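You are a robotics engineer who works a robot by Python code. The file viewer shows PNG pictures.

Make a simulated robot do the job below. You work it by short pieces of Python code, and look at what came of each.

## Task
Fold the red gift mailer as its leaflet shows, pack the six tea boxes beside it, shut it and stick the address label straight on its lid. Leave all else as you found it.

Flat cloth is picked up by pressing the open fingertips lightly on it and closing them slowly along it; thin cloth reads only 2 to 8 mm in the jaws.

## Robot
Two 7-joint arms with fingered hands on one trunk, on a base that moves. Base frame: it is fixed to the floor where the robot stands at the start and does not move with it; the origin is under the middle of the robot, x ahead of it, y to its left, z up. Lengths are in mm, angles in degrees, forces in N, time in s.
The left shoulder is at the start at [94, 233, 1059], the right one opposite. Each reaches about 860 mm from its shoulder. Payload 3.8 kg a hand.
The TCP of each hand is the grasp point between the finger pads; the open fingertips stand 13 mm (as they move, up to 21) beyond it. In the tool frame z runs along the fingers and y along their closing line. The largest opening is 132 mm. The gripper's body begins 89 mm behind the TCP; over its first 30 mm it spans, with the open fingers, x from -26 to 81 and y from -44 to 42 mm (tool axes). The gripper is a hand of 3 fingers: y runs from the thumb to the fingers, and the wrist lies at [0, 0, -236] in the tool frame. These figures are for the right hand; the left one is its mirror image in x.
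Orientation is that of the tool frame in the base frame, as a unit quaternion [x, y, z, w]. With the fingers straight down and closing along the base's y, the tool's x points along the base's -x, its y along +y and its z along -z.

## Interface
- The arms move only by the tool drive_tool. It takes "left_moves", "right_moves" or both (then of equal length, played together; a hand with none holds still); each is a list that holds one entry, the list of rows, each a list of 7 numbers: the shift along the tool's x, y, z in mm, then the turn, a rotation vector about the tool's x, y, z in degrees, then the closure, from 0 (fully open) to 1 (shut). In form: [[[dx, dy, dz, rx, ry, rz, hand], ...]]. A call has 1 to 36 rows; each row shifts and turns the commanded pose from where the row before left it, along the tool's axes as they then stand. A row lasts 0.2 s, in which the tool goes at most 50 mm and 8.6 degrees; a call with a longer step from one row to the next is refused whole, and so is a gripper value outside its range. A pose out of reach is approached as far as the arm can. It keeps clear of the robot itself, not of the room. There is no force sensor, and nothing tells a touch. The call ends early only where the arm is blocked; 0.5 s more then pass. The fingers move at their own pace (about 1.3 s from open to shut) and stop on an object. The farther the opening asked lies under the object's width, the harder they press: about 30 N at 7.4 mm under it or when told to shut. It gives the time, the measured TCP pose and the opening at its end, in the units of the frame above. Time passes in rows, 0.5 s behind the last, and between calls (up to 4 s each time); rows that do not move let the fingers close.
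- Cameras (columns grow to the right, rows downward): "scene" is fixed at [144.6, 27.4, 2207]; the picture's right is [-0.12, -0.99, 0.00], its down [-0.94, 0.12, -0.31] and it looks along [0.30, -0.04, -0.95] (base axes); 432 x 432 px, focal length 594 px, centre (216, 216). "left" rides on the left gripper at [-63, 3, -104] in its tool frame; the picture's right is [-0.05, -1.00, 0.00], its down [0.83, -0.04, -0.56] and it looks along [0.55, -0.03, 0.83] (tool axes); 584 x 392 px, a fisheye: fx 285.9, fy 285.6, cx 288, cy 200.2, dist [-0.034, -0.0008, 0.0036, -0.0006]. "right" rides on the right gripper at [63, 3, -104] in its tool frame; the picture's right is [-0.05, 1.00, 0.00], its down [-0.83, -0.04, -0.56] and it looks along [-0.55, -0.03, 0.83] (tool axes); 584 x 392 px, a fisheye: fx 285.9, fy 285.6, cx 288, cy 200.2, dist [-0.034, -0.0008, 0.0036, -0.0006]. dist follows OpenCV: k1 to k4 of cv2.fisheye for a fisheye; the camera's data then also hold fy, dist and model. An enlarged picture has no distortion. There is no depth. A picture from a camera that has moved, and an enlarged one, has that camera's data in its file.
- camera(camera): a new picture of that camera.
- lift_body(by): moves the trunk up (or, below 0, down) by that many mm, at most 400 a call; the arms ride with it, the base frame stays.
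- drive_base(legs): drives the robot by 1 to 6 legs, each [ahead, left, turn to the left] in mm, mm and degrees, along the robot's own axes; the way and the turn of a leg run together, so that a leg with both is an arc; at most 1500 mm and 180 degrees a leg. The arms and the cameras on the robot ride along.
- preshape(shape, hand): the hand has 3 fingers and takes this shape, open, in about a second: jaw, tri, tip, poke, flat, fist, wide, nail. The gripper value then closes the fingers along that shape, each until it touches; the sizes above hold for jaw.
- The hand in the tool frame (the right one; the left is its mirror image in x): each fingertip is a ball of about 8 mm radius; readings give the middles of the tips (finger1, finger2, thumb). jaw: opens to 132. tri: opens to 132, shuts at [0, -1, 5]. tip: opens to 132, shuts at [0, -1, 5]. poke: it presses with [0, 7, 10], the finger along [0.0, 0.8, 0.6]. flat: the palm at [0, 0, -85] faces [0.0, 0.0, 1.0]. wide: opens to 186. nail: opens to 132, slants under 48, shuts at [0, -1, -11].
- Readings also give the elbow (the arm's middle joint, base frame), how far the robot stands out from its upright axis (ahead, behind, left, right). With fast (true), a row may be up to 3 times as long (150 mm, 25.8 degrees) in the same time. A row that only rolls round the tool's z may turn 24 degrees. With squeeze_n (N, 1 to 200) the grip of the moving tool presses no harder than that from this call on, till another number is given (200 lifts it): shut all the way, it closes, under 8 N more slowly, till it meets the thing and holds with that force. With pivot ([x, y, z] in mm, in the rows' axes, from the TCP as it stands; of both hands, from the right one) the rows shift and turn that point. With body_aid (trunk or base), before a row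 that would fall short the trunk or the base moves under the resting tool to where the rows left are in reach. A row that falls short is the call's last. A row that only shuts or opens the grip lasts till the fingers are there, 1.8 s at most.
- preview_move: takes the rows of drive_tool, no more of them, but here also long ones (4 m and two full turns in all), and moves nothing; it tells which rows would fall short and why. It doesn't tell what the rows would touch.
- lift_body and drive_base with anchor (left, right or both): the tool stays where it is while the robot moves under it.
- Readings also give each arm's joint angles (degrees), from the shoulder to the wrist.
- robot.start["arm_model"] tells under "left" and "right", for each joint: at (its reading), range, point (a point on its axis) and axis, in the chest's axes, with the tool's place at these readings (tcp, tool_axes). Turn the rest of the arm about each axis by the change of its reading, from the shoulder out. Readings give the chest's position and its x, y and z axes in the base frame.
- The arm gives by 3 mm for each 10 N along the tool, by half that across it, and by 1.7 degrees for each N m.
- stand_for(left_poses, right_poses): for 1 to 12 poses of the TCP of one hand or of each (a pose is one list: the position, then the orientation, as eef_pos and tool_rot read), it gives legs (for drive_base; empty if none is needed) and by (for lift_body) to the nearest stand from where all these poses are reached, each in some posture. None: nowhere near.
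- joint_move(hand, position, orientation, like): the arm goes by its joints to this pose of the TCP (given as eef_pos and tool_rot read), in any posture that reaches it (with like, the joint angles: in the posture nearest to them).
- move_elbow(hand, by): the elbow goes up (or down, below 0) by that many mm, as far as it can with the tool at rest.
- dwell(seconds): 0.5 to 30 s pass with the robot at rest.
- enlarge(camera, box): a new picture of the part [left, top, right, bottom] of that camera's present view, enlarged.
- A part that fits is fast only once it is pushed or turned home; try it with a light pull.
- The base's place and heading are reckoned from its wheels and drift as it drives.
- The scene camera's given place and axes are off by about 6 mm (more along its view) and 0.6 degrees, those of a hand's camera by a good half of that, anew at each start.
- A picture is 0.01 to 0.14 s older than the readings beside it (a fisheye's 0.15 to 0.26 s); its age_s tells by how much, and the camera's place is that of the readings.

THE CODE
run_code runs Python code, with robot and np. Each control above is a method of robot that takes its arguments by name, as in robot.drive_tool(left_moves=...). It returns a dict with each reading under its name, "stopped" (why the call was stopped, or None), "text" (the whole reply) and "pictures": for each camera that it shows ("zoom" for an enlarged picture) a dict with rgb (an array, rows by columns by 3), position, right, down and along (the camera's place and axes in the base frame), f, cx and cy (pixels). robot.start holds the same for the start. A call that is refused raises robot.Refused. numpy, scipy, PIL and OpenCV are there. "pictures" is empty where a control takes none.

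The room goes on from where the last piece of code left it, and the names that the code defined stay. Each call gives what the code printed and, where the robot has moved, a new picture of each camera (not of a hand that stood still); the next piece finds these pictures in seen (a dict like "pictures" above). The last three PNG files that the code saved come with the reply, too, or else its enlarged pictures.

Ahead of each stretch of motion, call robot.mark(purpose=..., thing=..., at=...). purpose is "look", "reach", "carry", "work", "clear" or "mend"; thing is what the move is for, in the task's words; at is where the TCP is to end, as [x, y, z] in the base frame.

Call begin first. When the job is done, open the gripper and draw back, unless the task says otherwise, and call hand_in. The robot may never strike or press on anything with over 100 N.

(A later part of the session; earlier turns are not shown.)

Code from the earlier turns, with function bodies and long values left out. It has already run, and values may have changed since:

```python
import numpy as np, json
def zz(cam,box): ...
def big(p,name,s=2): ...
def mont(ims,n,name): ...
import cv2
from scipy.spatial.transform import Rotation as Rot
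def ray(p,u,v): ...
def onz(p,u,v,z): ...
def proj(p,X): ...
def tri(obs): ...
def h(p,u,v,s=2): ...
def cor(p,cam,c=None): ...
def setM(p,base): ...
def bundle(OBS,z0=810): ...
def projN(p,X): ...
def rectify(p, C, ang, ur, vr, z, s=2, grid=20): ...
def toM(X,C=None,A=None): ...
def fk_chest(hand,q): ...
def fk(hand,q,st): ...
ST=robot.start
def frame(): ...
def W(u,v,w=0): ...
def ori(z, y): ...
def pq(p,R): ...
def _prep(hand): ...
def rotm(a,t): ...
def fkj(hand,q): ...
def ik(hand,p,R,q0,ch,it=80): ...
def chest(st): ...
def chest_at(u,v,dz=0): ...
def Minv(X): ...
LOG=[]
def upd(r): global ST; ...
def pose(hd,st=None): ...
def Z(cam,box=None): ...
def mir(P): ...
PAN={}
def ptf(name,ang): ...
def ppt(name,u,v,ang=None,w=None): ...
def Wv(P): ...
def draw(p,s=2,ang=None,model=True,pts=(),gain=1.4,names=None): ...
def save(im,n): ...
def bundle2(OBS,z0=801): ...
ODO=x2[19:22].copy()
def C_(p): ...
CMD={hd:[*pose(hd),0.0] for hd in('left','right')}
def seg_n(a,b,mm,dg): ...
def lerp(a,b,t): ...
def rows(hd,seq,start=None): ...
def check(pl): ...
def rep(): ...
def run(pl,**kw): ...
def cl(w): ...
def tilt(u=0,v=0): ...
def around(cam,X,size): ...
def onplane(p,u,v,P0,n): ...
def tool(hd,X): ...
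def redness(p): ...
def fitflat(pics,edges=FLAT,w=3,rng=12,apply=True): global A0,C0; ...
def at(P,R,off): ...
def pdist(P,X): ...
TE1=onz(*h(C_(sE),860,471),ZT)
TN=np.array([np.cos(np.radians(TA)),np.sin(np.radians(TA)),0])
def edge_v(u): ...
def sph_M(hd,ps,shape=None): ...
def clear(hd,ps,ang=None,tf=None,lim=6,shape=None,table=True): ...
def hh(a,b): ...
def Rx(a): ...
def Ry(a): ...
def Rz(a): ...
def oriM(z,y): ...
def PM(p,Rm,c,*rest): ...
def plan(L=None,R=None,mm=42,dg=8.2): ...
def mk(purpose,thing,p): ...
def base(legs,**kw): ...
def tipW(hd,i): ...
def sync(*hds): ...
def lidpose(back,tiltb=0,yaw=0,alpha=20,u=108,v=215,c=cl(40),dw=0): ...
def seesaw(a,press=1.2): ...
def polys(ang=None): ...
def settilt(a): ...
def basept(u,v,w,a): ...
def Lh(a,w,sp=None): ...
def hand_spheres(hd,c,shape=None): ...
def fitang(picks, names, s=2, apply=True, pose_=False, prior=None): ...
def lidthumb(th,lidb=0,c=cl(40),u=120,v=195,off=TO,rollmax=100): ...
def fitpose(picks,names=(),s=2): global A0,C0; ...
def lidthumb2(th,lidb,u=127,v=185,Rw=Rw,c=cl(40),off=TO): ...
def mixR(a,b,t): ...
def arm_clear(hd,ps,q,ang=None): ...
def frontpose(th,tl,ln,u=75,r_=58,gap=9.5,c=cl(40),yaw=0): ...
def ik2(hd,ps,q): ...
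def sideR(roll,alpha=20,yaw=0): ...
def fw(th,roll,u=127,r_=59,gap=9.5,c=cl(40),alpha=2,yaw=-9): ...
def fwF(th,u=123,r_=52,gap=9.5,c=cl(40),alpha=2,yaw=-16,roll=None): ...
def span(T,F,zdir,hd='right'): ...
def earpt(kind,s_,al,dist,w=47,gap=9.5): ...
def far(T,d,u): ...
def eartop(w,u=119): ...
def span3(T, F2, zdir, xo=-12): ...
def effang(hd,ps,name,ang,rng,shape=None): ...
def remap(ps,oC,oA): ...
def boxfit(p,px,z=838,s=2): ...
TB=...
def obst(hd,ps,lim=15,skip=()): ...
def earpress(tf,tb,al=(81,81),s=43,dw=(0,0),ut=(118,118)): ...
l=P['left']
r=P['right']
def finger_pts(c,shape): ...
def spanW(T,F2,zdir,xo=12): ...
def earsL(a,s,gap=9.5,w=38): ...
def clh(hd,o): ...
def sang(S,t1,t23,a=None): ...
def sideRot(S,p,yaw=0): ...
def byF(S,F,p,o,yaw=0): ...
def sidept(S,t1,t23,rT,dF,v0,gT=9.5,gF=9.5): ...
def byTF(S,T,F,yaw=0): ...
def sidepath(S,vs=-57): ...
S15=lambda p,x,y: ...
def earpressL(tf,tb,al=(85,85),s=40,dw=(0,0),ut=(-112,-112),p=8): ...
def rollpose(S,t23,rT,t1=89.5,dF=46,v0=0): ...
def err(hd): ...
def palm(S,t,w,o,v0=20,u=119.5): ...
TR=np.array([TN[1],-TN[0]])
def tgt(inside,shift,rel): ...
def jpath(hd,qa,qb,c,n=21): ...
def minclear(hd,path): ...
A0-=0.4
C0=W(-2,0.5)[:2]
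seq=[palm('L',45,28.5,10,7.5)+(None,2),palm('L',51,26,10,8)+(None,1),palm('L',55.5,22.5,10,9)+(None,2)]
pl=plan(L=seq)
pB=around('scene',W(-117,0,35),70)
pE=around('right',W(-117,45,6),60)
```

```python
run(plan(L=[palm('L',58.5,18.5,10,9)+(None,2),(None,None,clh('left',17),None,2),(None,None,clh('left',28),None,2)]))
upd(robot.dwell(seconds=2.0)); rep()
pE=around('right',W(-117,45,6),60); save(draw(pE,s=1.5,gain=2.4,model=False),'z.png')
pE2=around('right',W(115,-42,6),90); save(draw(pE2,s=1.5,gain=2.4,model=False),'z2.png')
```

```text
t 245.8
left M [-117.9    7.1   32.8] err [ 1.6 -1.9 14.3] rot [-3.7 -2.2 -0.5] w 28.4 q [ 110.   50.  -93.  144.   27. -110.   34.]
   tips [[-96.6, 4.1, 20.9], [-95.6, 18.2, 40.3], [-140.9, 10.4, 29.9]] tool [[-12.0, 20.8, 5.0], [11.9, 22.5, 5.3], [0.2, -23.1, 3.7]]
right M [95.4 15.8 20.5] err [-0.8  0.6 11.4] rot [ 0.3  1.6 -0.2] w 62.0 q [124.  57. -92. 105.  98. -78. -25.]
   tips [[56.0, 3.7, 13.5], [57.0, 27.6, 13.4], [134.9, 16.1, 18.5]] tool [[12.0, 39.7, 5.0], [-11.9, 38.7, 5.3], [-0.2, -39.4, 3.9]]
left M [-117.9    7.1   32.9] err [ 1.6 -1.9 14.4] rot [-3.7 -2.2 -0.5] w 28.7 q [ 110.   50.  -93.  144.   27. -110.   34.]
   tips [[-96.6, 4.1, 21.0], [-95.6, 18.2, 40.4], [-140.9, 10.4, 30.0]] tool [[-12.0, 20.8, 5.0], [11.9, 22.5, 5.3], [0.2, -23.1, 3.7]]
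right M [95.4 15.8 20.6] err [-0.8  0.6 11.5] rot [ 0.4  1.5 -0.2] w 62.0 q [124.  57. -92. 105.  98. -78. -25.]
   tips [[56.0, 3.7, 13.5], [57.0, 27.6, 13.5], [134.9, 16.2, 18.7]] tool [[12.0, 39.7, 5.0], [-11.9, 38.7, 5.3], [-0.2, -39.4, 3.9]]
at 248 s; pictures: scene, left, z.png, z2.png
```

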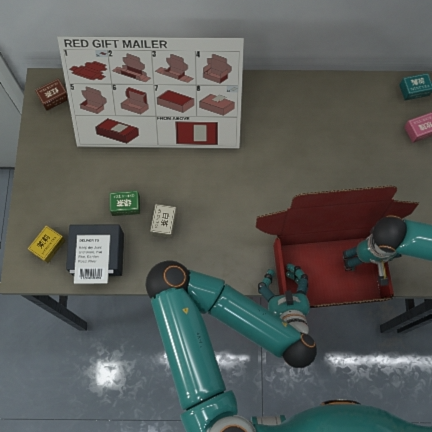

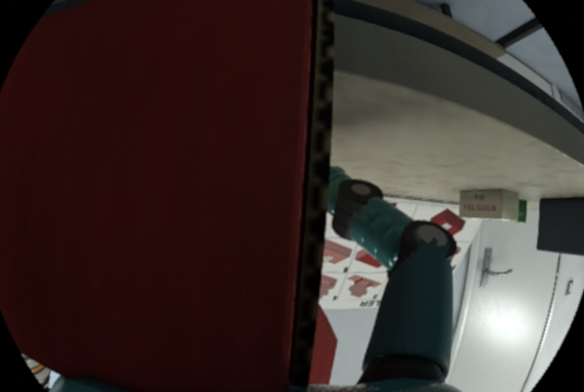

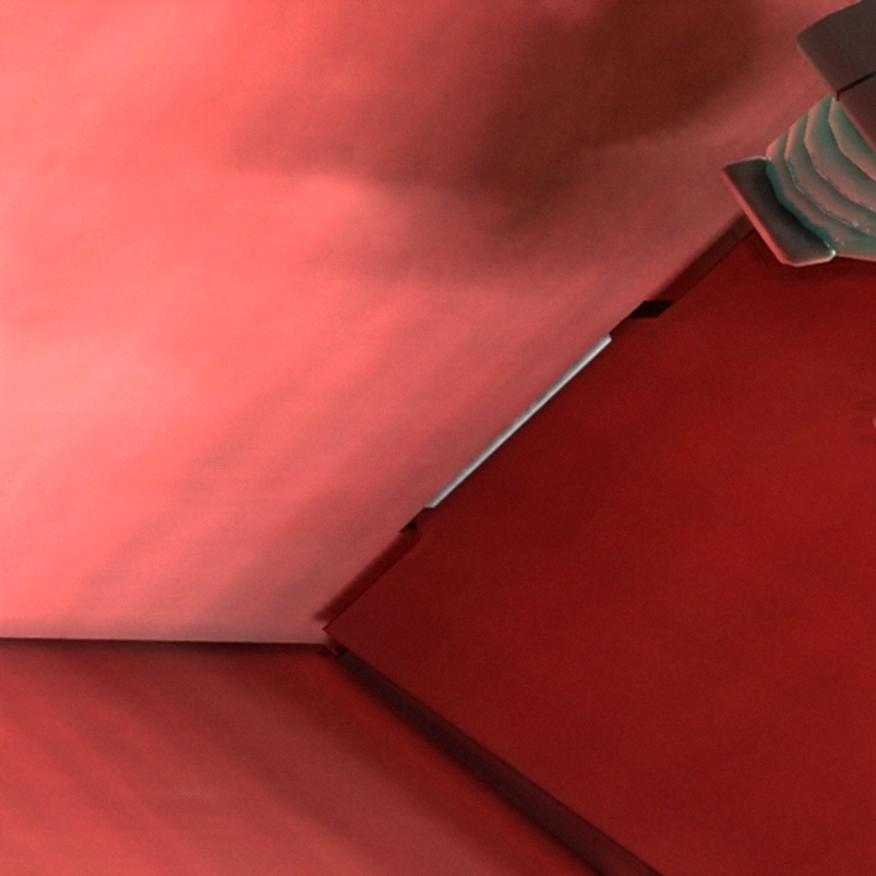

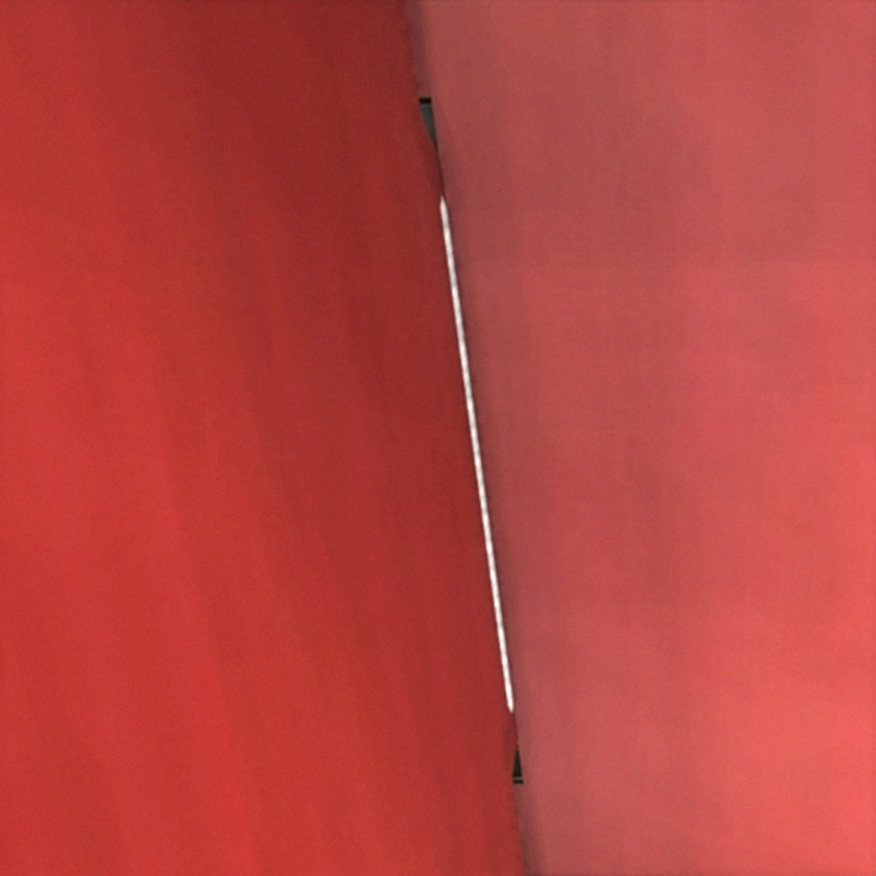

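```python
print({k:v for k,v in ST.items() if k not in('pictures','text') and 'finger' not in k})
pY=Z('scene',(15,215,85,285)); pK=Z('scene',(20,60,90,130)); pM=Z('scene',(352,65,432,145))
save(draw(pY,model=False,gain=1.3),'z.png'); save(draw(pK,model=False,gain=1.5),'z2.png'); save(draw(pM,model=False,gain=1.3),'z3.png')
```

```text
{'stopped': None, 'clock': 247.8, 'left_eef_pos': [438.4, -164.1, 832.9], 'left_tool_rot': [0.888, 0.005, 0.46, 0.019], 'left_width': 28.7, 'left_shape': 'wide', 'left_joint angles': [109.7, 49.6, -92.9, 143.7, 27.3, -110.1, 34.5], 'left_elbow': [399.0, 91.2, 1037.8], 'right_eef_pos': [446.8, -377.4, 820.6], 'right_tool_rot': [-0.001, 1.0, -0.025, 0.004], 'right_width': 62.0, 'right_shape': 'jaw', 'right_joint angles': [124.4, 57.2, -92.4, 104.6, 98.3, -78.4, -24.7], 'right_elbow': [297.6, -614.5, 1123.1], 'trunk travel left (down, up)': [-350.0, 132.0], 'robot x, y, heading': [-36.7, -207.7, -7.0], 'stands out': [543.0, 280.0, 423.0, 434.0], 'chest position': [9.8, -211.5, 1049.1], 'chest axes': [[0.8679, -0.1091, -0.4846], [0.1247, 0.9922, 0.0], [0.4808, -0.0604, 0.8747]]}
at 248 s; pictures: z.png, z2.png, z3.png
```

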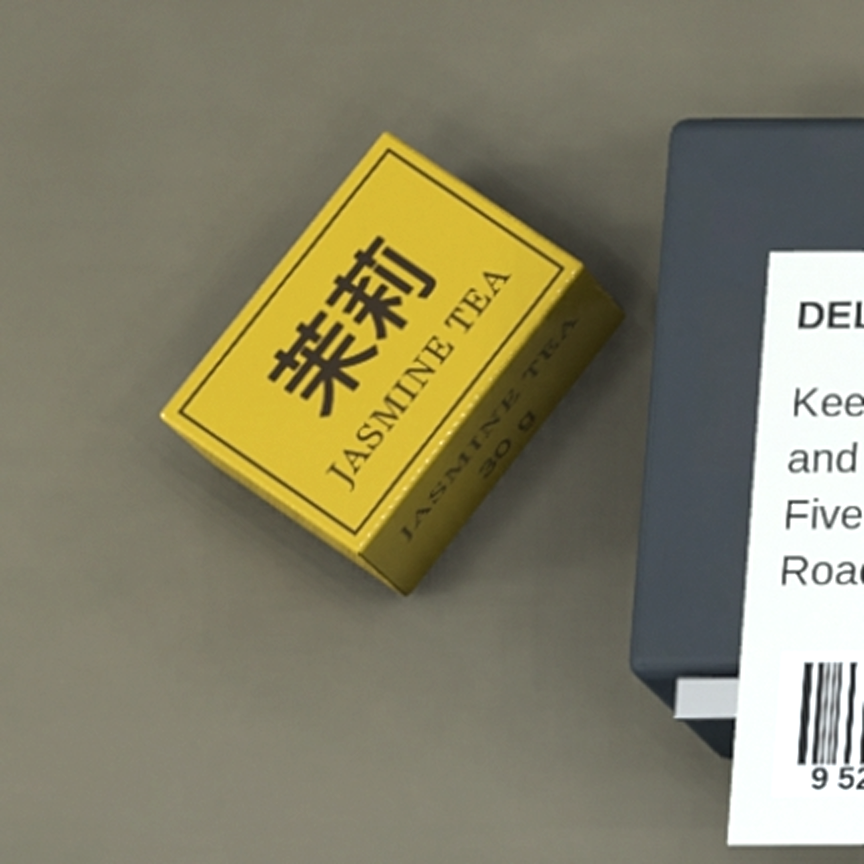

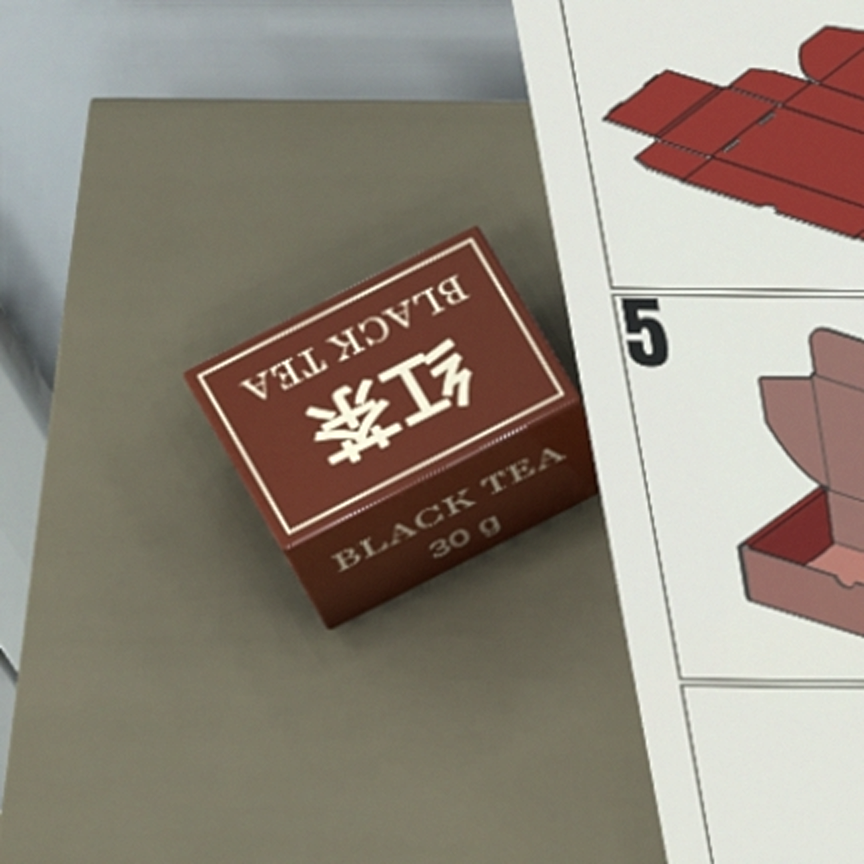

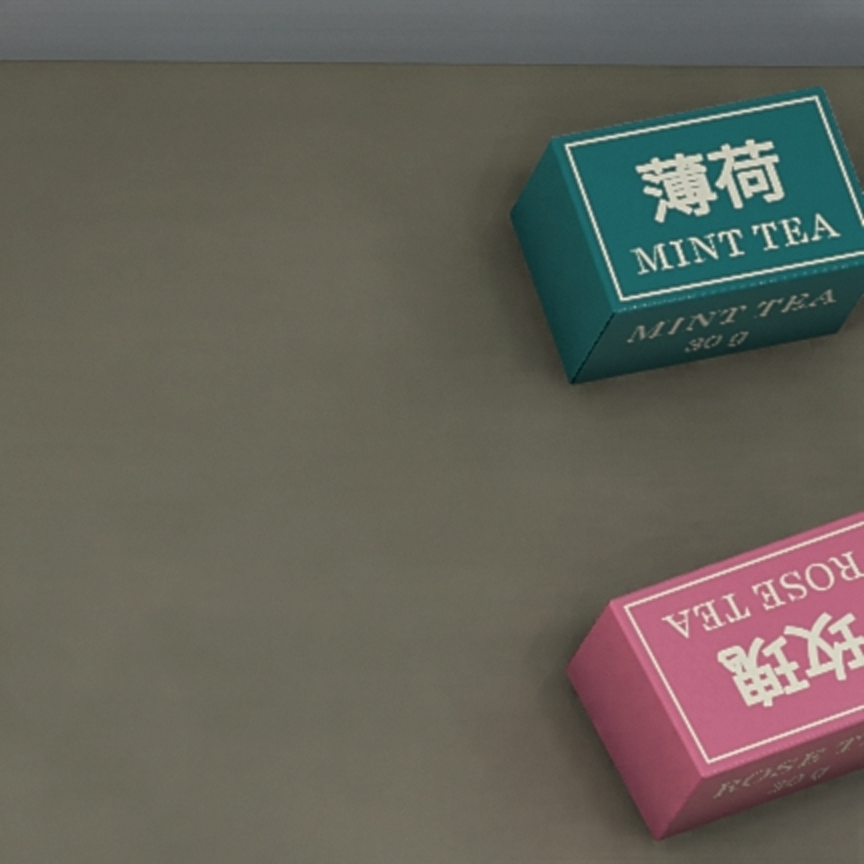

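```python
def boxfit3(p,px,z=835.3,s=2,longfirst=True):
    # corner, along long side, along short side
    A,B,Cc=[onz(*h(C_(p),*q,s=s),z) for q in px]; e=(B-A)/np.linalg.norm(B-A); f=(Cc-A)/np.linalg.norm(Cc-A)
    return dict(c=(A+35*e+25*f).round(1),ang=round((np.degrees(np.arctan2(e[1],e[0]))+90)%180-90,1),L=round(np.linalg.norm(B-A),1),Wd=round(np.linalg.norm(Cc-A),1))
TB['yellow']=boxfit(pY,[(160,416),(358,554),(584,266),(386,130)],835.3)
TB['black']=boxfit(pK,[(183,375),(284,548),(582,400),(478,226)],835.3)
TB['mint']=boxfit3(pM,[(553,138),(824,86),(611,312)])
TB['rose']=boxfit3(pM,[(613,601),(863,514),(700,778)])
def TT(X): d=np.array([X[0],X[1],0])-[TE1[0],TE1[1],0]; return np.array([d[:2]@TR,d@TN]).round()
for n,b in TB.items(): print(n,b,'table(right,in)',TT(b['c']))
print('mailer',TT(C0),A0,'base',TT(ST['robot x, y, heading']),'leaflet',TT((836,310)),TT((781,-114)),'label',TT((455,278)),'ODO',ODO)
pS=Z('scene'); 
for px in [(115,73),(488,76),(152,293),(481,297)]:
    o,d=ray(*h(C_(pS),*px)); print(px,[TT(o+d*(z-o[2])/d[2]).tolist() for z in (800,1000,1050,1100)])
def gp(n,tiltx=0,flip=False,hd='right',z=826):
    b=TB[n]; a=np.radians(b['ang']+90+(180 if flip else 0)); y=np.array([np.cos(a),np.sin(a),0]); zz=np.array([0,0,-1.]); R=np.array([np.cross(y,zz),y,zz]).T
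    return [b['c'][0],b['c'][1],z]+list(Rot.from_matrix(R).as_quat())
for n,hd in [('mint','right'),('rose','right'),('black','left')]:
    for fl in (False,True): print(n,fl,robot.stand_for(**{hd+'_poses':[gp(n,0,fl)]})['text'][:200])
```

```text
white {'c': array([602.7, 102.1, 835.3]), 'ang': np.float64(-15.3), 'L': np.float64(69.4), 'Wd': np.float64(50.2)} table(right,in) [-331.  178.]
green {'c': array([660.5, 193.8, 835.3]), 'ang': np.float64(87.7), 'L': np.float64(69.9), 'Wd': np.float64(49.0)} table(right,in) [-429.  224.]
yellow {'c': array([576.9, 390. , 835.3]), 'ang': np.float64(-40.5), 'L': np.float64(69.9), 'Wd': np.float64(49.6)} table(right,in) [-613.  116.]
black {'c': array([988.9, 363.7, 835.3]), 'ang': np.float64(-65.6), 'L': np.float64(69.8), 'Wd': np.float64(48.9)} table(right,in) [-639.  528.]
mint {'c': array([ 901.1, -602.1,  835.3]), 'ang': np.float64(-84.5), 'L': np.float64(69.9), 'Wd': np.float64(49.2)} table(right,in) [331. 562.]
rose {'c': array([ 780.6, -591.7,  835.3]), 'ang': np.float64(-76.2), 'L': np.float64(66.9), 'Wd': np.float64(49.3)} table(right,in) [335. 441.]
mailer [72. 55.] -0.06999999999999995 base [  56. -418.] leaflet [-566.  383.] [-139.  382.] label [-487.    9.] ODO [ 0.25336064  2.5797488  -0.07157562]
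(115, 73) [[-649.0, 722.0], [-586.0, 582.0], [-570.0, 547.0], [-554.0, 512.0]]
(488, 76) [[-129.0, 723.0], [-140.0, 583.0], [-142.0, 548.0], [-145.0, 513.0]]
(152, 293) [[-570.0, 387.0], [-518.0, 295.0], [-505.0, 272.0], [-492.0, 248.0]]
(481, 297) [[-140.0, 386.0], [-149.0, 293.0], [-152.0, 270.0], [-154.0, 247.0]]
mint False legs: [[225.0, -75.0, 0.0], [0.0, 0.0, 30.0]]
by: 0.0
mint True legs: [[225.0, -75.0, 0.0], [0.0, 0.0, 30.0]]
by: 0.0
rose False legs: [[225.0, -75.0, 0.0], [0.0, 0.0, 15.0]]
by: 0.0
rose True legs: [[225.0, -75.0, 0.0], [0.0, 0.0, 15.0]]
by: 0.0
black False legs: [[300.0, 375.0, 0.0], [0.0, 0.0, -15.0]]
by: 0.0
black True legs: [[300.0, 375.0, 0.0], [0.0, 0.0, -15.0]]
by: 0.0
at 248 s; pictures: scene
```

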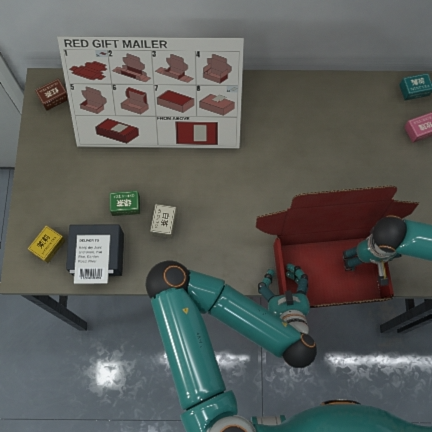

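```python
def TW(r_,i_,z): return np.array([TE1[0],TE1[1],0])+np.append(TR,0)*r_+TN*i_+[0,0,z]
for nm,pic in(('z.png',r),('z2.png',l)):
    im=draw(pic,model=False,gain=1.8); q=C_(pic)
    for a_,col in((100,(255,0,0)),(150,(255,255,0)),(200,(0,255,0)),(250,(0,255,255))):
        for z in range(0,1300,10):
            px=(projN(q,TW(56,-418+a_,z))+0.5)*2-0.5
            if np.isfinite(px).all() and 0<=px[0]<1168 and 0<=px[1]<784:
                cv2.circle(im,(int(px[0]),int(px[1])),3 if z%100==0 else 1,col,-1)
                if z%200==0 and a_==250: cv2.putText(im,str(z),(int(px[0])+4,int(px[1])),0,0.45,(255,255,255),1)
    save(im,nm)
print([ (x['clock'],x['robot x, y, heading'],x['stands out']) for k,x in enumerate(LOG) if k==0 or (x.get('robot x, y, heading')!=LOG[k-1].get('robot x, y, heading') and abs(x['robot x, y, heading'][0]-LOG[k-1]['robot x, y, heading'][0])>20)])
print(robot.start['stands out'])
```

```text
[(2.7, [151.2, -229.5, -7.1], [573.0, 280.0, 520.0, 506.0]), (20.2, [-36.3, -207.8, -7.0], [610.0, 280.0, 353.0, 570.0])]
[574.0, 280.0, 519.0, 507.0]
at 248 s; pictures: z.png, z2.png
```

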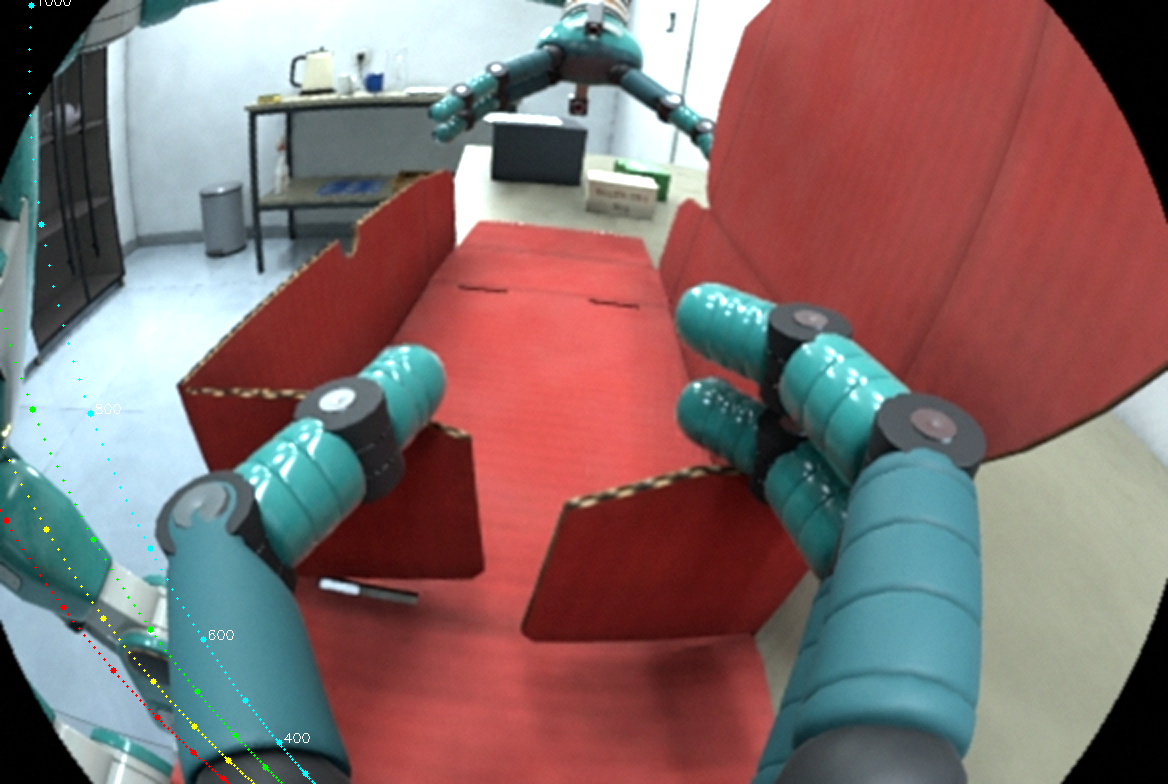

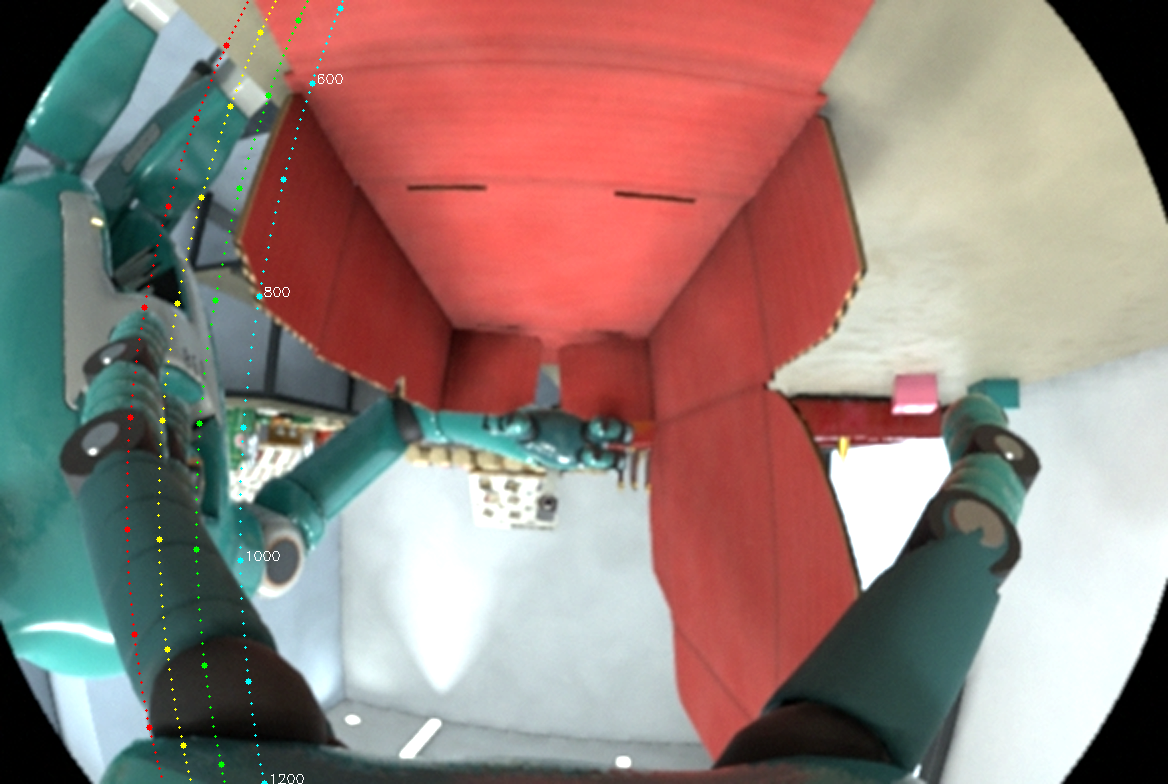

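```python
rep()
ps_=Z('scene'); save(draw(ps_,s=2,model=False,gain=1.0),'a.png')
pl_=Z('left'); save(draw(pl_,s=2,model=False,gain=1.2),'b.png')
pr_=Z('right'); save(draw(pr_,s=2,model=False,gain=1.2),'c.png')
print(PAN)
```

```text
left M [-117.9    7.1   32.9] err [ 1.6 -1.9 14.4] rot [-3.7 -2.2 -0.5] w 28.7 q [ 110.   50.  -93.  144.   27. -110.   34.]
   tips [[-96.6, 4.1, 21.0], [-95.6, 18.2, 40.4], [-140.9, 10.4, 30.0]] tool [[-12.0, 20.8, 5.0], [11.9, 22.5, 5.3], [0.2, -23.1, 3.7]]
right M [95.4 15.8 20.6] err [-0.8  0.6 11.5] rot [ 0.4  1.5 -0.2] w 62.0 q [124.  57. -92. 105.  98. -78. -25.]
   tips [[56.0, 3.7, 13.5], [57.0, 27.6, 13.5], [134.9, 16.2, 18.7]] tool [[12.0, 39.7, 5.0], [-11.9, 38.7, 5.3], [-0.2, -39.4, 3.9]]
{'base': (None, None, None, [(-124, -80), (124, -80), (124, 80), (-124, 80)]), 'front': ('base', (0, -80), (-1, 0), [(-121, -80), (121, -80), (121, -153), (11, -153), (8, -145), (0, -142), (-8, -145), (-11, -153), (-121, -153)]), 'back': ('base', (0, 80), (1, 0), [(-121, 80), (121, 80), (121, 153), (-121, 153)]), 'lid': ('back', (0, 153), (1, 0), [(-113, 153), (113, 153), (113, 307), (-113, 307)]), 'tuck': ('lid', (0, 307), (1, 0), [(-108, 307), (108, 307), (108, 355), (102, 369), (88, 374), (-88, 374), (-102, 369), (-108, 355)]), 'earFR': ('front', (121, 0), (0, -1), [(121, -82), (196, -82), (196, -134), (172, -147), (121, -150)]), 'earBR': ('back', (121, 0), (0, -1), [(121, 82), (196, 82), (196, 134), (172, 147), (121, 150)]), 'flapR': ('lid', (113, 0), (0, -1), [(113, 155), (130, 160), (150, 175), (165, 197), (177, 221), (177, 277), (113, 300)]), 'sideR': ('base', (124, 0), (0, -1), [(124, -80), (197.5, -80), (197.5, 80), (124, 80)]), 'stripR': ('sideR', (197.5, 0), (0, -1), [(197.5, -76), (205.5, -76), (205.5, 76), (197.5, 76)]), 'innerR':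 ('stripR', (205.5, 0), (0, -1), [(205.5, -76), (275, -73.5), (275, -56), (279, -55), (279, -28), (275, -27), (275, 27), (279, 28), (279, 55), (275, 56), (275, 73.5), (205.5, 76)]), 'earFL': ('front', (-121, 0), (0, 1), [(-121, -82), (-196, -82), (-196, -134), (-172, -147), (-121, -150)]), 'earBL': ('back', (-121, 0), (0, 1), [(-121, 82), (-196, 82), (-196, 134), (-172, 147), (-121, 150)]), 'flapL': ('lid', (-113, 0), (0, 1), [(-113, 155), (-130, 160), (-150, 175), (-165, 197), (-177, 221), (-177, 277), (-113, 300)]), 'sideL': ('base', (-124, 0), (0, 1), [(-124, -80), (-197.5, -80), (-197.5, 80), (-124, 80)]), 'stripL': ('sideL', (-197.5, 0), (0, 1), [(-197.5, -76), (-205.5, -76), (-205.5, 76), (-197.5, 76)]), 'innerL': ('stripL', (-205.5, 0), (0, 1), [(-205.5, -76), (-275, -73.5), (-275, -56), (-279, -55), (-279, -28), (-275, -27), (-275, 27), (-279, 28), (-279, 55), (-275, 56), (-275, 73.5), (-205.5, 76)])}
at 248 s; pictures: a.png, b.png, c.png
```

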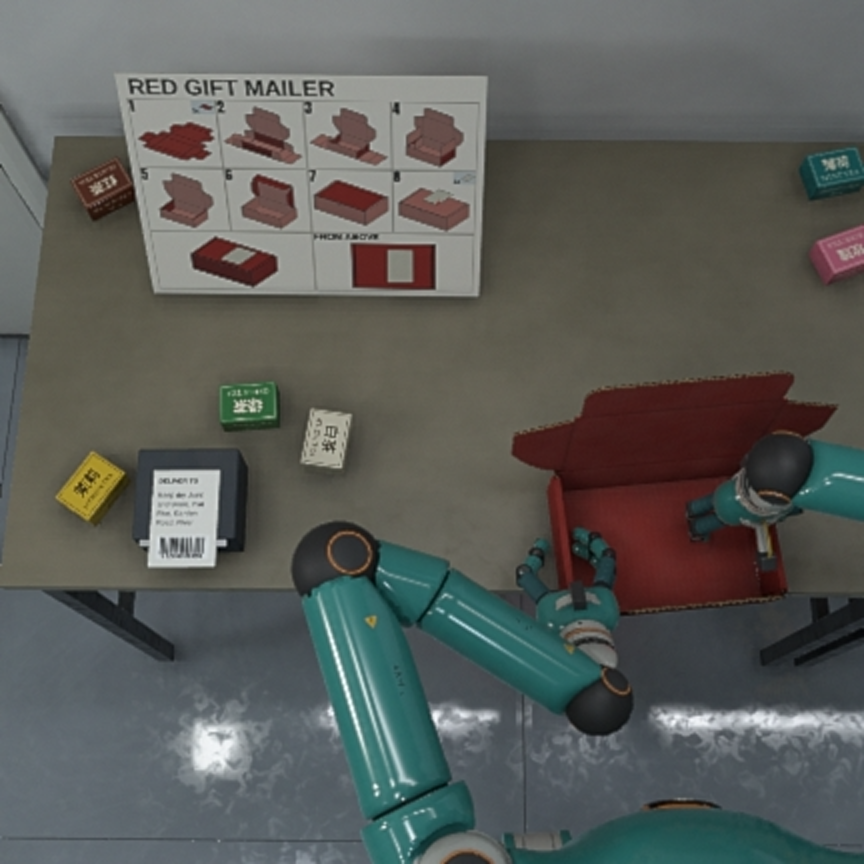

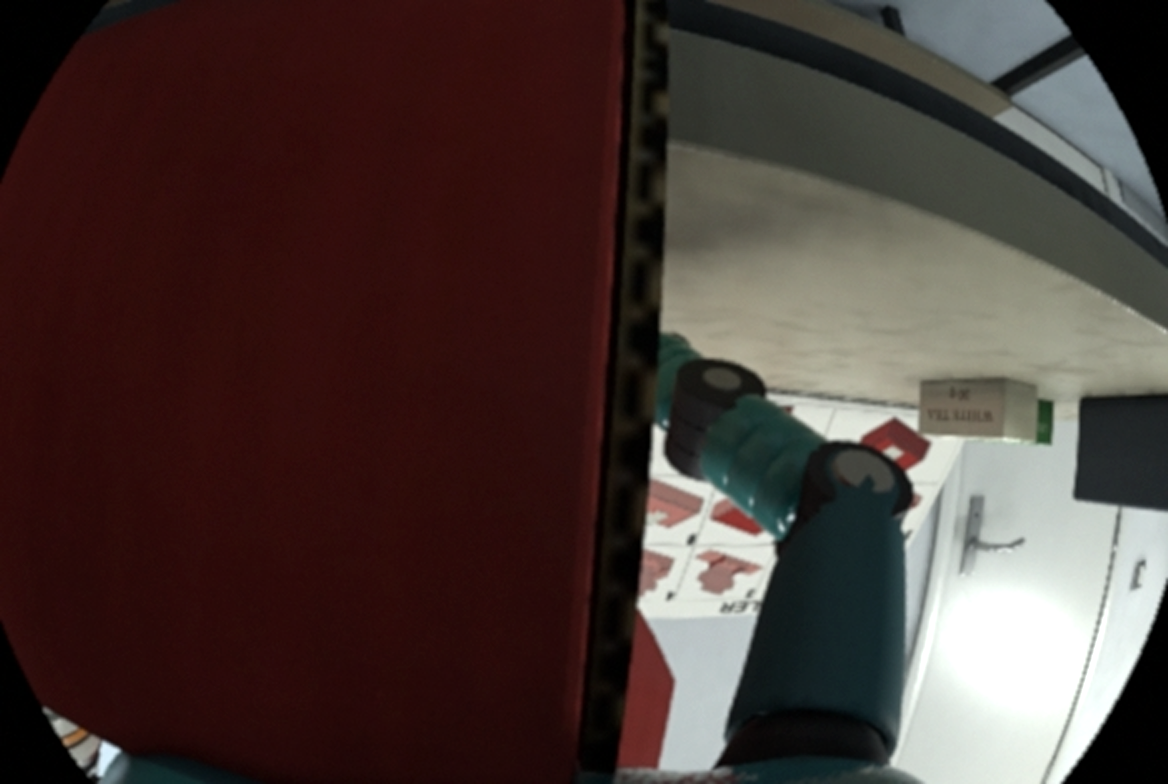

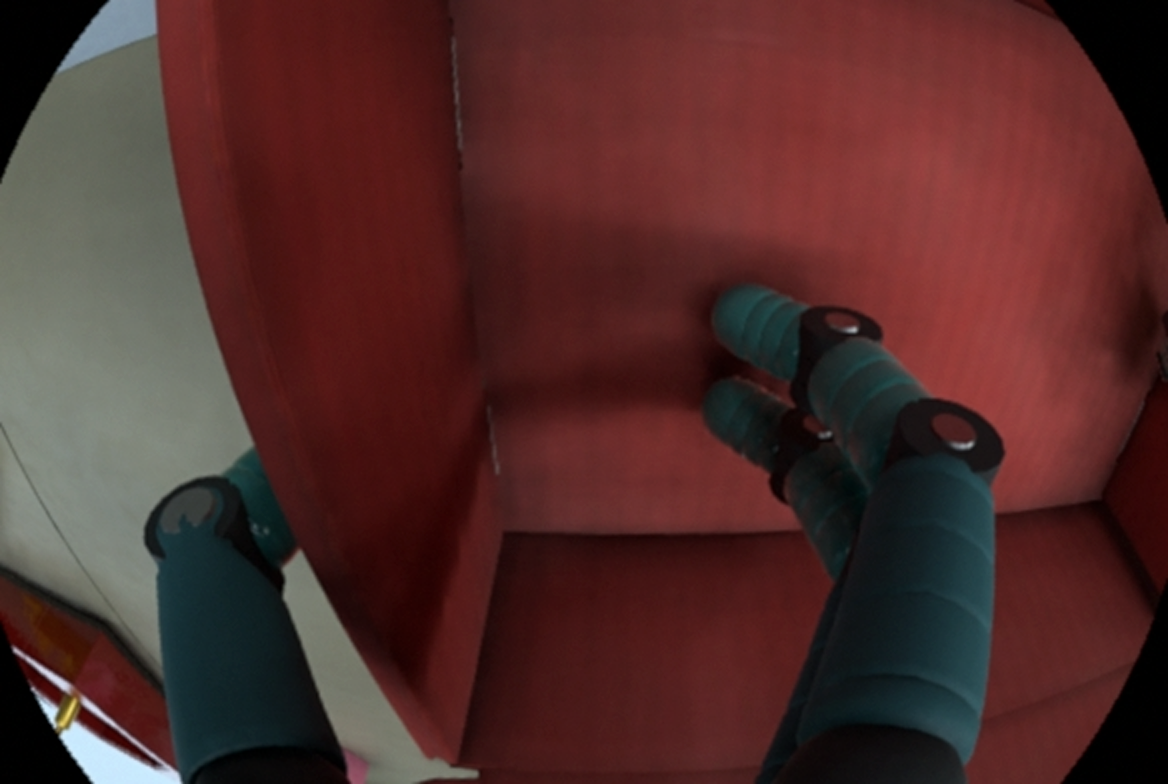

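```python
wp=[palm('L',47,34,28,9),palm('L',40,38,28,8)]
for w_ in wp: print(clear('left',w_,lim=5))
pl=plan(L=wp); check(pl)
mk('clear','left roll-over of the mailer',wp[-1][0])
r=run(pl)
```

```text
{'stripL/palm': 2.6, 'innerL/palm': 2.6}
{}
left 3 rows; ik err 0.0 margin 2 q [ 128.   55. -100.  139.   52.  -89.   36.] elbow [-375.  -42.  337.]
every row is in reach
left fingertips at the last pose, as now bent (base frame): [[433.0, -183.0, 828.0], [451.0, -184.0, 843.0], [442.0, -139.0, 836.0]]
t 249.7
left M [-119.5    6.9   38.5] err [ 0.  -1.1  0.5] rot [ 0.6 -0.2 -0. ] w 28.7 q [ 112.   55.  -83.  140.   48. -101.   26.]
   tips [[-98.7, 1.1, 27.0], [-97.0, 19.4, 42.3], [-142.6, 9.5, 35.7]] tool [[-12.0, 20.8, 5.0], [11.9, 22.5, 5.3], [0.2, -23.1, 3.7]]
right M [94.6 15.3 18.3] err [-1.6  0.1  9.2] rot [ 0.2  1.3 -0.1] w 62.2 q [124.  57. -92. 104.  98. -78. -25.]
   tips [[55.3, 3.1, 11.2], [54.8, 26.7, 11.8], [134.1, 15.7, 16.5]] tool [[12.0, 39.7, 5.0], [-11.6, 40.0, 4.5], [-0.2, -39.4, 3.9]]
at 250 s; pictures: scene, left
```

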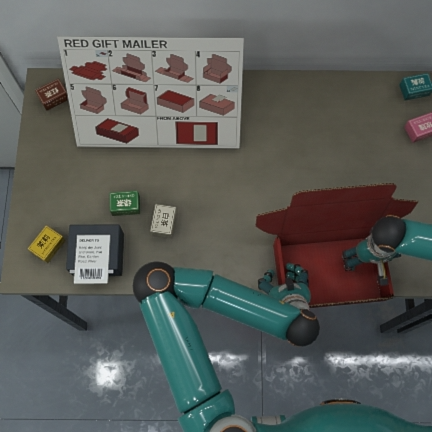

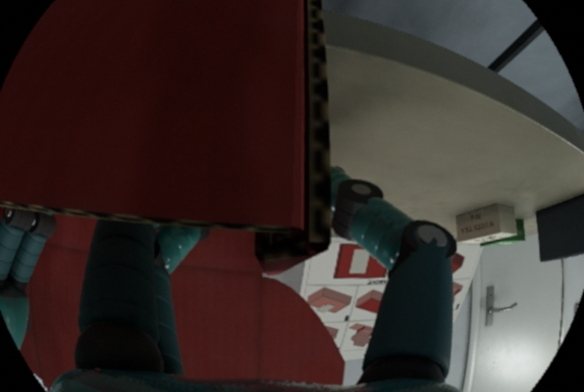

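```python
p1=around('right',W(-114,20,10),110); save(draw(p1,s=2,model=False,gain=2.2),'a.png')
p2=around('scene',W(-100,10,30),80); save(draw(p2,s=2,model=False,gain=1.8),'b.png')
p3=Z('left'); save(draw(p3,s=2,model=False,gain=1.8),'c.png')
```

```text
at 250 s; pictures: a.png, b.png, c.png
```

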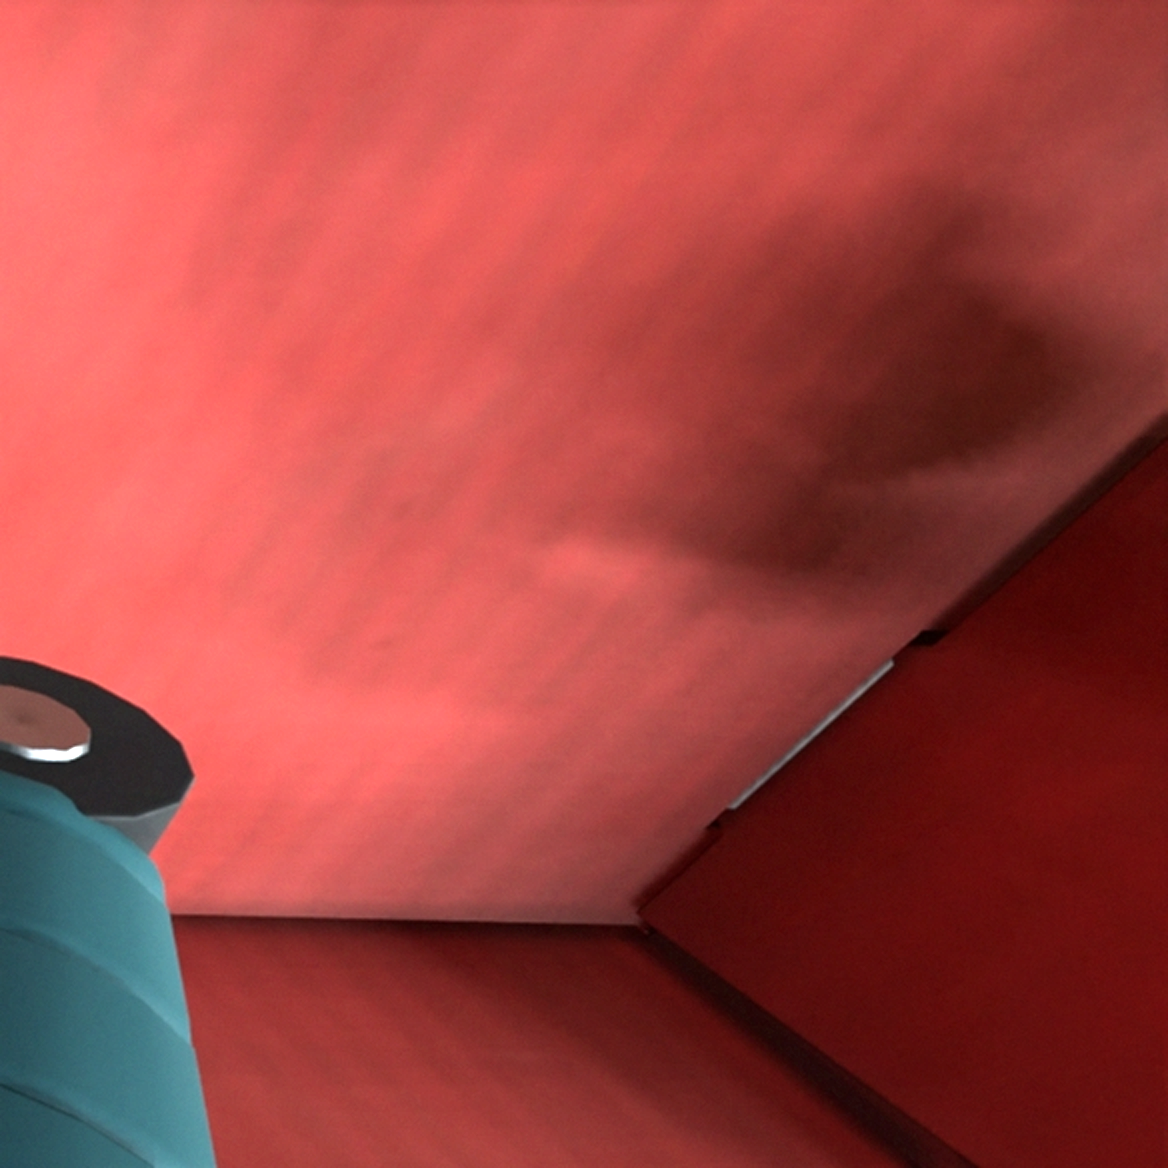

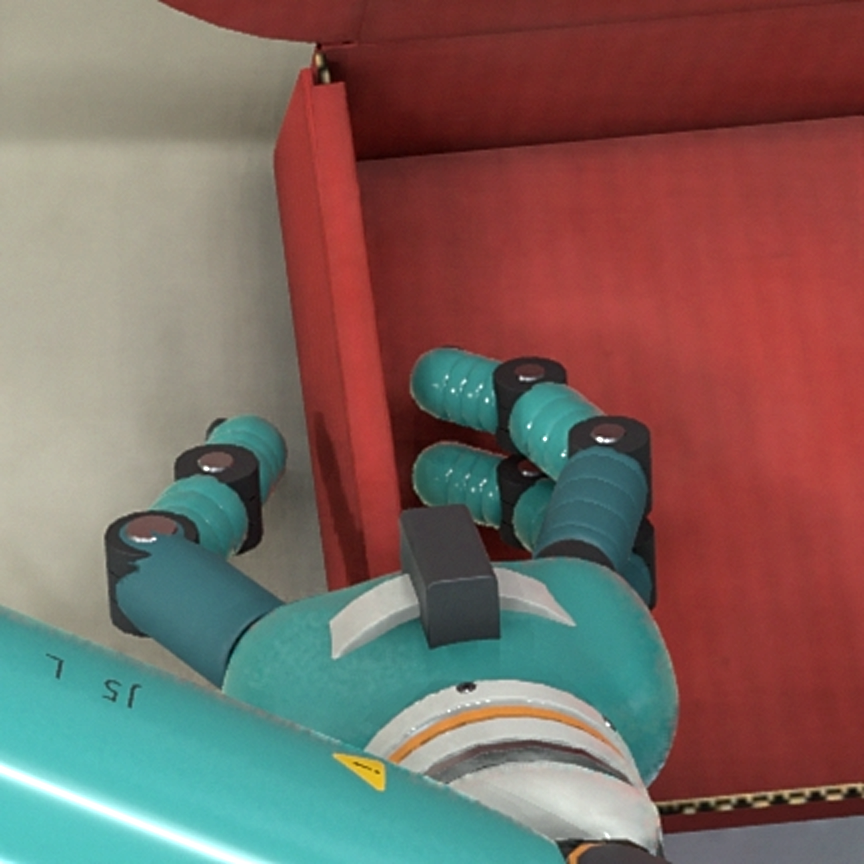

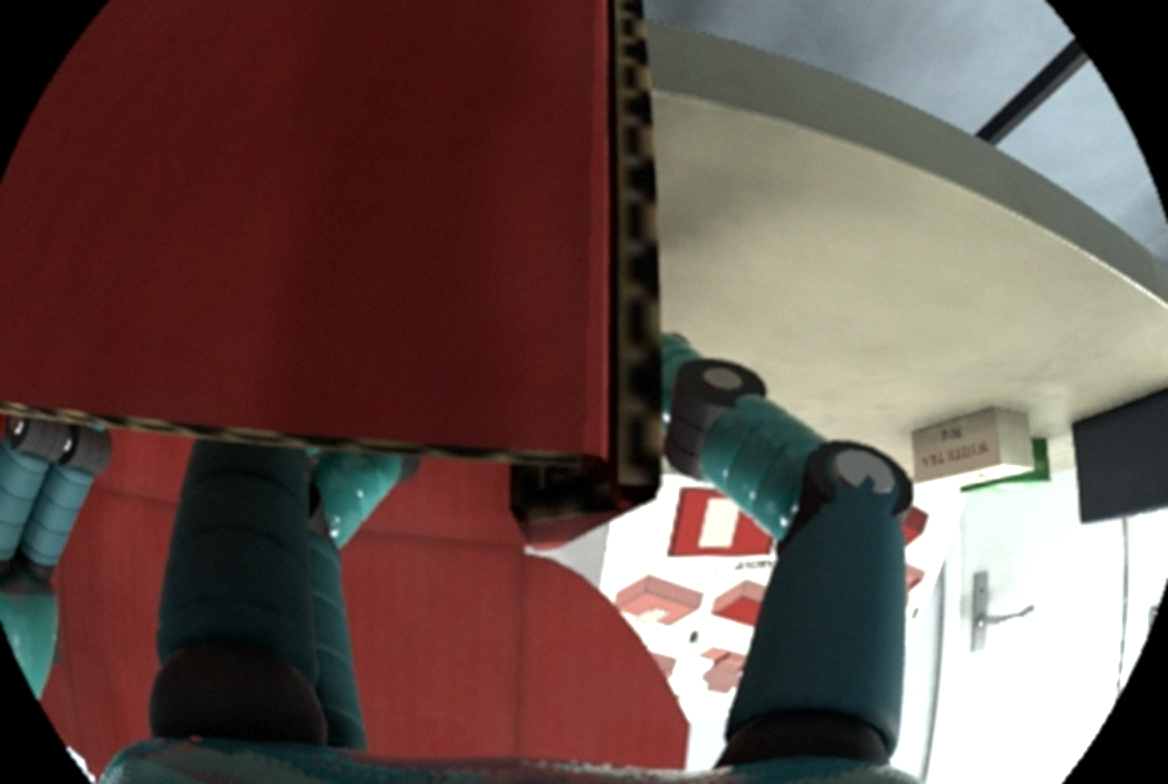

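```python
print({k:v for k,v in ST.items() if k not in('pictures','text')})
b=np.array(ST['robot x, y, heading']); Rb=Rz(b[2])
def rel(x,y,z): return Rb@np.array([x,y,0.])+[b[0],b[1],z]
Rv=Rb@np.array([[-1,0,0],[0,1,0],[0,0,-1.]]).T
for x in (650,700,740,780,820,860,900):
    p=rel(x,-233,830)
    a=CMD['right']; 
    t=robot.preview_move(right_moves=[rows('right',[(a[0]+[0,0,150],a[1],0.5),(p,Rv,0.5)])])['text']
    print(x,t[:400].replace('\n',' | '))
    print('   ',robot.stand_for(right_poses=[list(p)+list(Rot.from_matrix(Rv).as_quat())])['text'][:200])
```

```text
{'stopped': None, 'clock': 249.7, 'left_eef_pos': [438.2, -162.5, 838.5], 'left_tool_rot': [0.938, 0.0, 0.347, 0.002], 'left_width': 28.7, 'left_shape': 'wide', 'left_fingertips': [[-12.0, 20.8, 5.0], [11.9, 22.5, 5.3], [0.2, -23.1, 3.7]], 'left_joint angles': [111.8, 55.0, -82.6, 140.1, 48.3, -100.7, 26.5], 'left_elbow': [392.4, 109.7, 1065.6], 'right_eef_pos': [446.3, -376.6, 818.3], 'right_tool_rot': [-0.002, 1.0, -0.026, 0.002], 'right_width': 62.2, 'right_shape': 'jaw', 'right_fingertips': [[12.0, 39.7, 5.0], [-11.6, 40.0, 4.5], [-0.2, -39.4, 3.9]], 'right_joint angles': [124.4, 57.1, -92.5, 104.5, 98.3, -78.4, -24.7], 'right_elbow': [299.8, -617.6, 1121.8], "left joints allow a turn about the tool's z of": [240.0, -160.0], 'trunk travel left (down, up)': [-350.0, 132.0], 'robot x, y, heading': [-36.7, -207.7, -7.0], 'stands out': [544.0, 280.0, 437.0, 433.0], 'chest position': [8.1, -211.0, 1049.0], 'chest axes': [[0.8674, -0.109, -0.4856], [0.1247, 0.9922, -0.0001], [0.4818, -0.0605, 0.8742]]}
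650 every row is in reach | right fingertips at the last pose, as now bent (base frame): [[572.0, -478.0, 825.0], [596.0, -481.0, 825.0], [574.0, -559.0, 826.0]]
    legs: [[75.0, 0.0, 0.0]]
by: 0.0
700 every row is in reach | right fingertips at the last pose, as now bent (base frame): [[622.0, -484.0, 825.0], [646.0, -487.0, 825.0], [624.0, -565.0, 826.0]]
    legs: [[150.0, 0.0, 0.0]]
by: 0.0
740 right hand would fall short: row 2 (row 2: the arm is stretched; short by 30.0 mm and 1.0 degrees; no clear posture reaches the last pose from here; it does with the base 100.0 mm ahead and 0.0 to the left; it does with the tool turned by [18.0, -24.0, 0.0] degrees about the base axes; with body_aid the robot looks for a place from which the rows are in reach) | right fingertips at the last pose, as
    legs: [[150.0, 0.0, 0.0]]
by: 0.0
780 right hand would fall short: row 2 (row 2: the arm is stretched; short by 77.0 mm and 2.0 degrees; no clear posture reaches the last pose from here; it does with the base 100.0 mm ahead and 0.0 to the left and the trunk moved by -150.0; it does with the tool turned by [-4.0, -30.0, 0.0] degrees about the base axes; with body_aid the robot looks for a place from which the rows are in reach) | right f
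    legs: [[225.0, -75.0, 0.0]]
by: 0.0
820 right hand would fall short: row 2 (row 2: the arm is stretched; short by 122.0 mm and 3.0 degrees; no clear posture reaches the last pose from here; it does with the base 200.0 mm ahead and 0.0 to the left; with body_aid the robot looks for a place from which the rows are in reach) | right fingertips at the last pose, as now bent (base frame): [[741.0, -499.0, 825.0], [765.0, -502.0, 825.0], [743.0
    legs: [[225.0, -75.0, 0.0]]
by: 0.0
860 right hand would fall short: row 2 (row 2: the arm is stretched; short by 166.0 mm and 4.0 degrees; no clear posture reaches the last pose from here; it does with the base 200.0 mm ahead and 0.0 to the left; with body_aid the robot looks for a place from which the rows are in reach) | right fingertips at the last pose, as now bent (base frame): [[781.0, -504.0, 825.0], [804.0, -507.0, 825.0], [783.0
    legs: [[225.0, -75.0, 0.0], [0.0, 0.0, 15.0]]
by: 0.0
900 right hand would fall short: row 2 (row 2: the arm is stretched; short by 208.0 mm and 4.0 degrees; no clear posture reaches the last pose from here; it does with the base 300.0 mm ahead and 0.0 to the left; with body_aid the robot looks for a place from which the rows are in reach) | right fingertips at the last pose, as now bent (base frame): [[820.0, -509.0, 825.0], [844.0, -512.0, 824.0], [822.0
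    legs: [[225.0, -75.0, 0.0], [0.0, 0.0, 30.0]]
by: 0.0
at 250 s; pictures: scene
```

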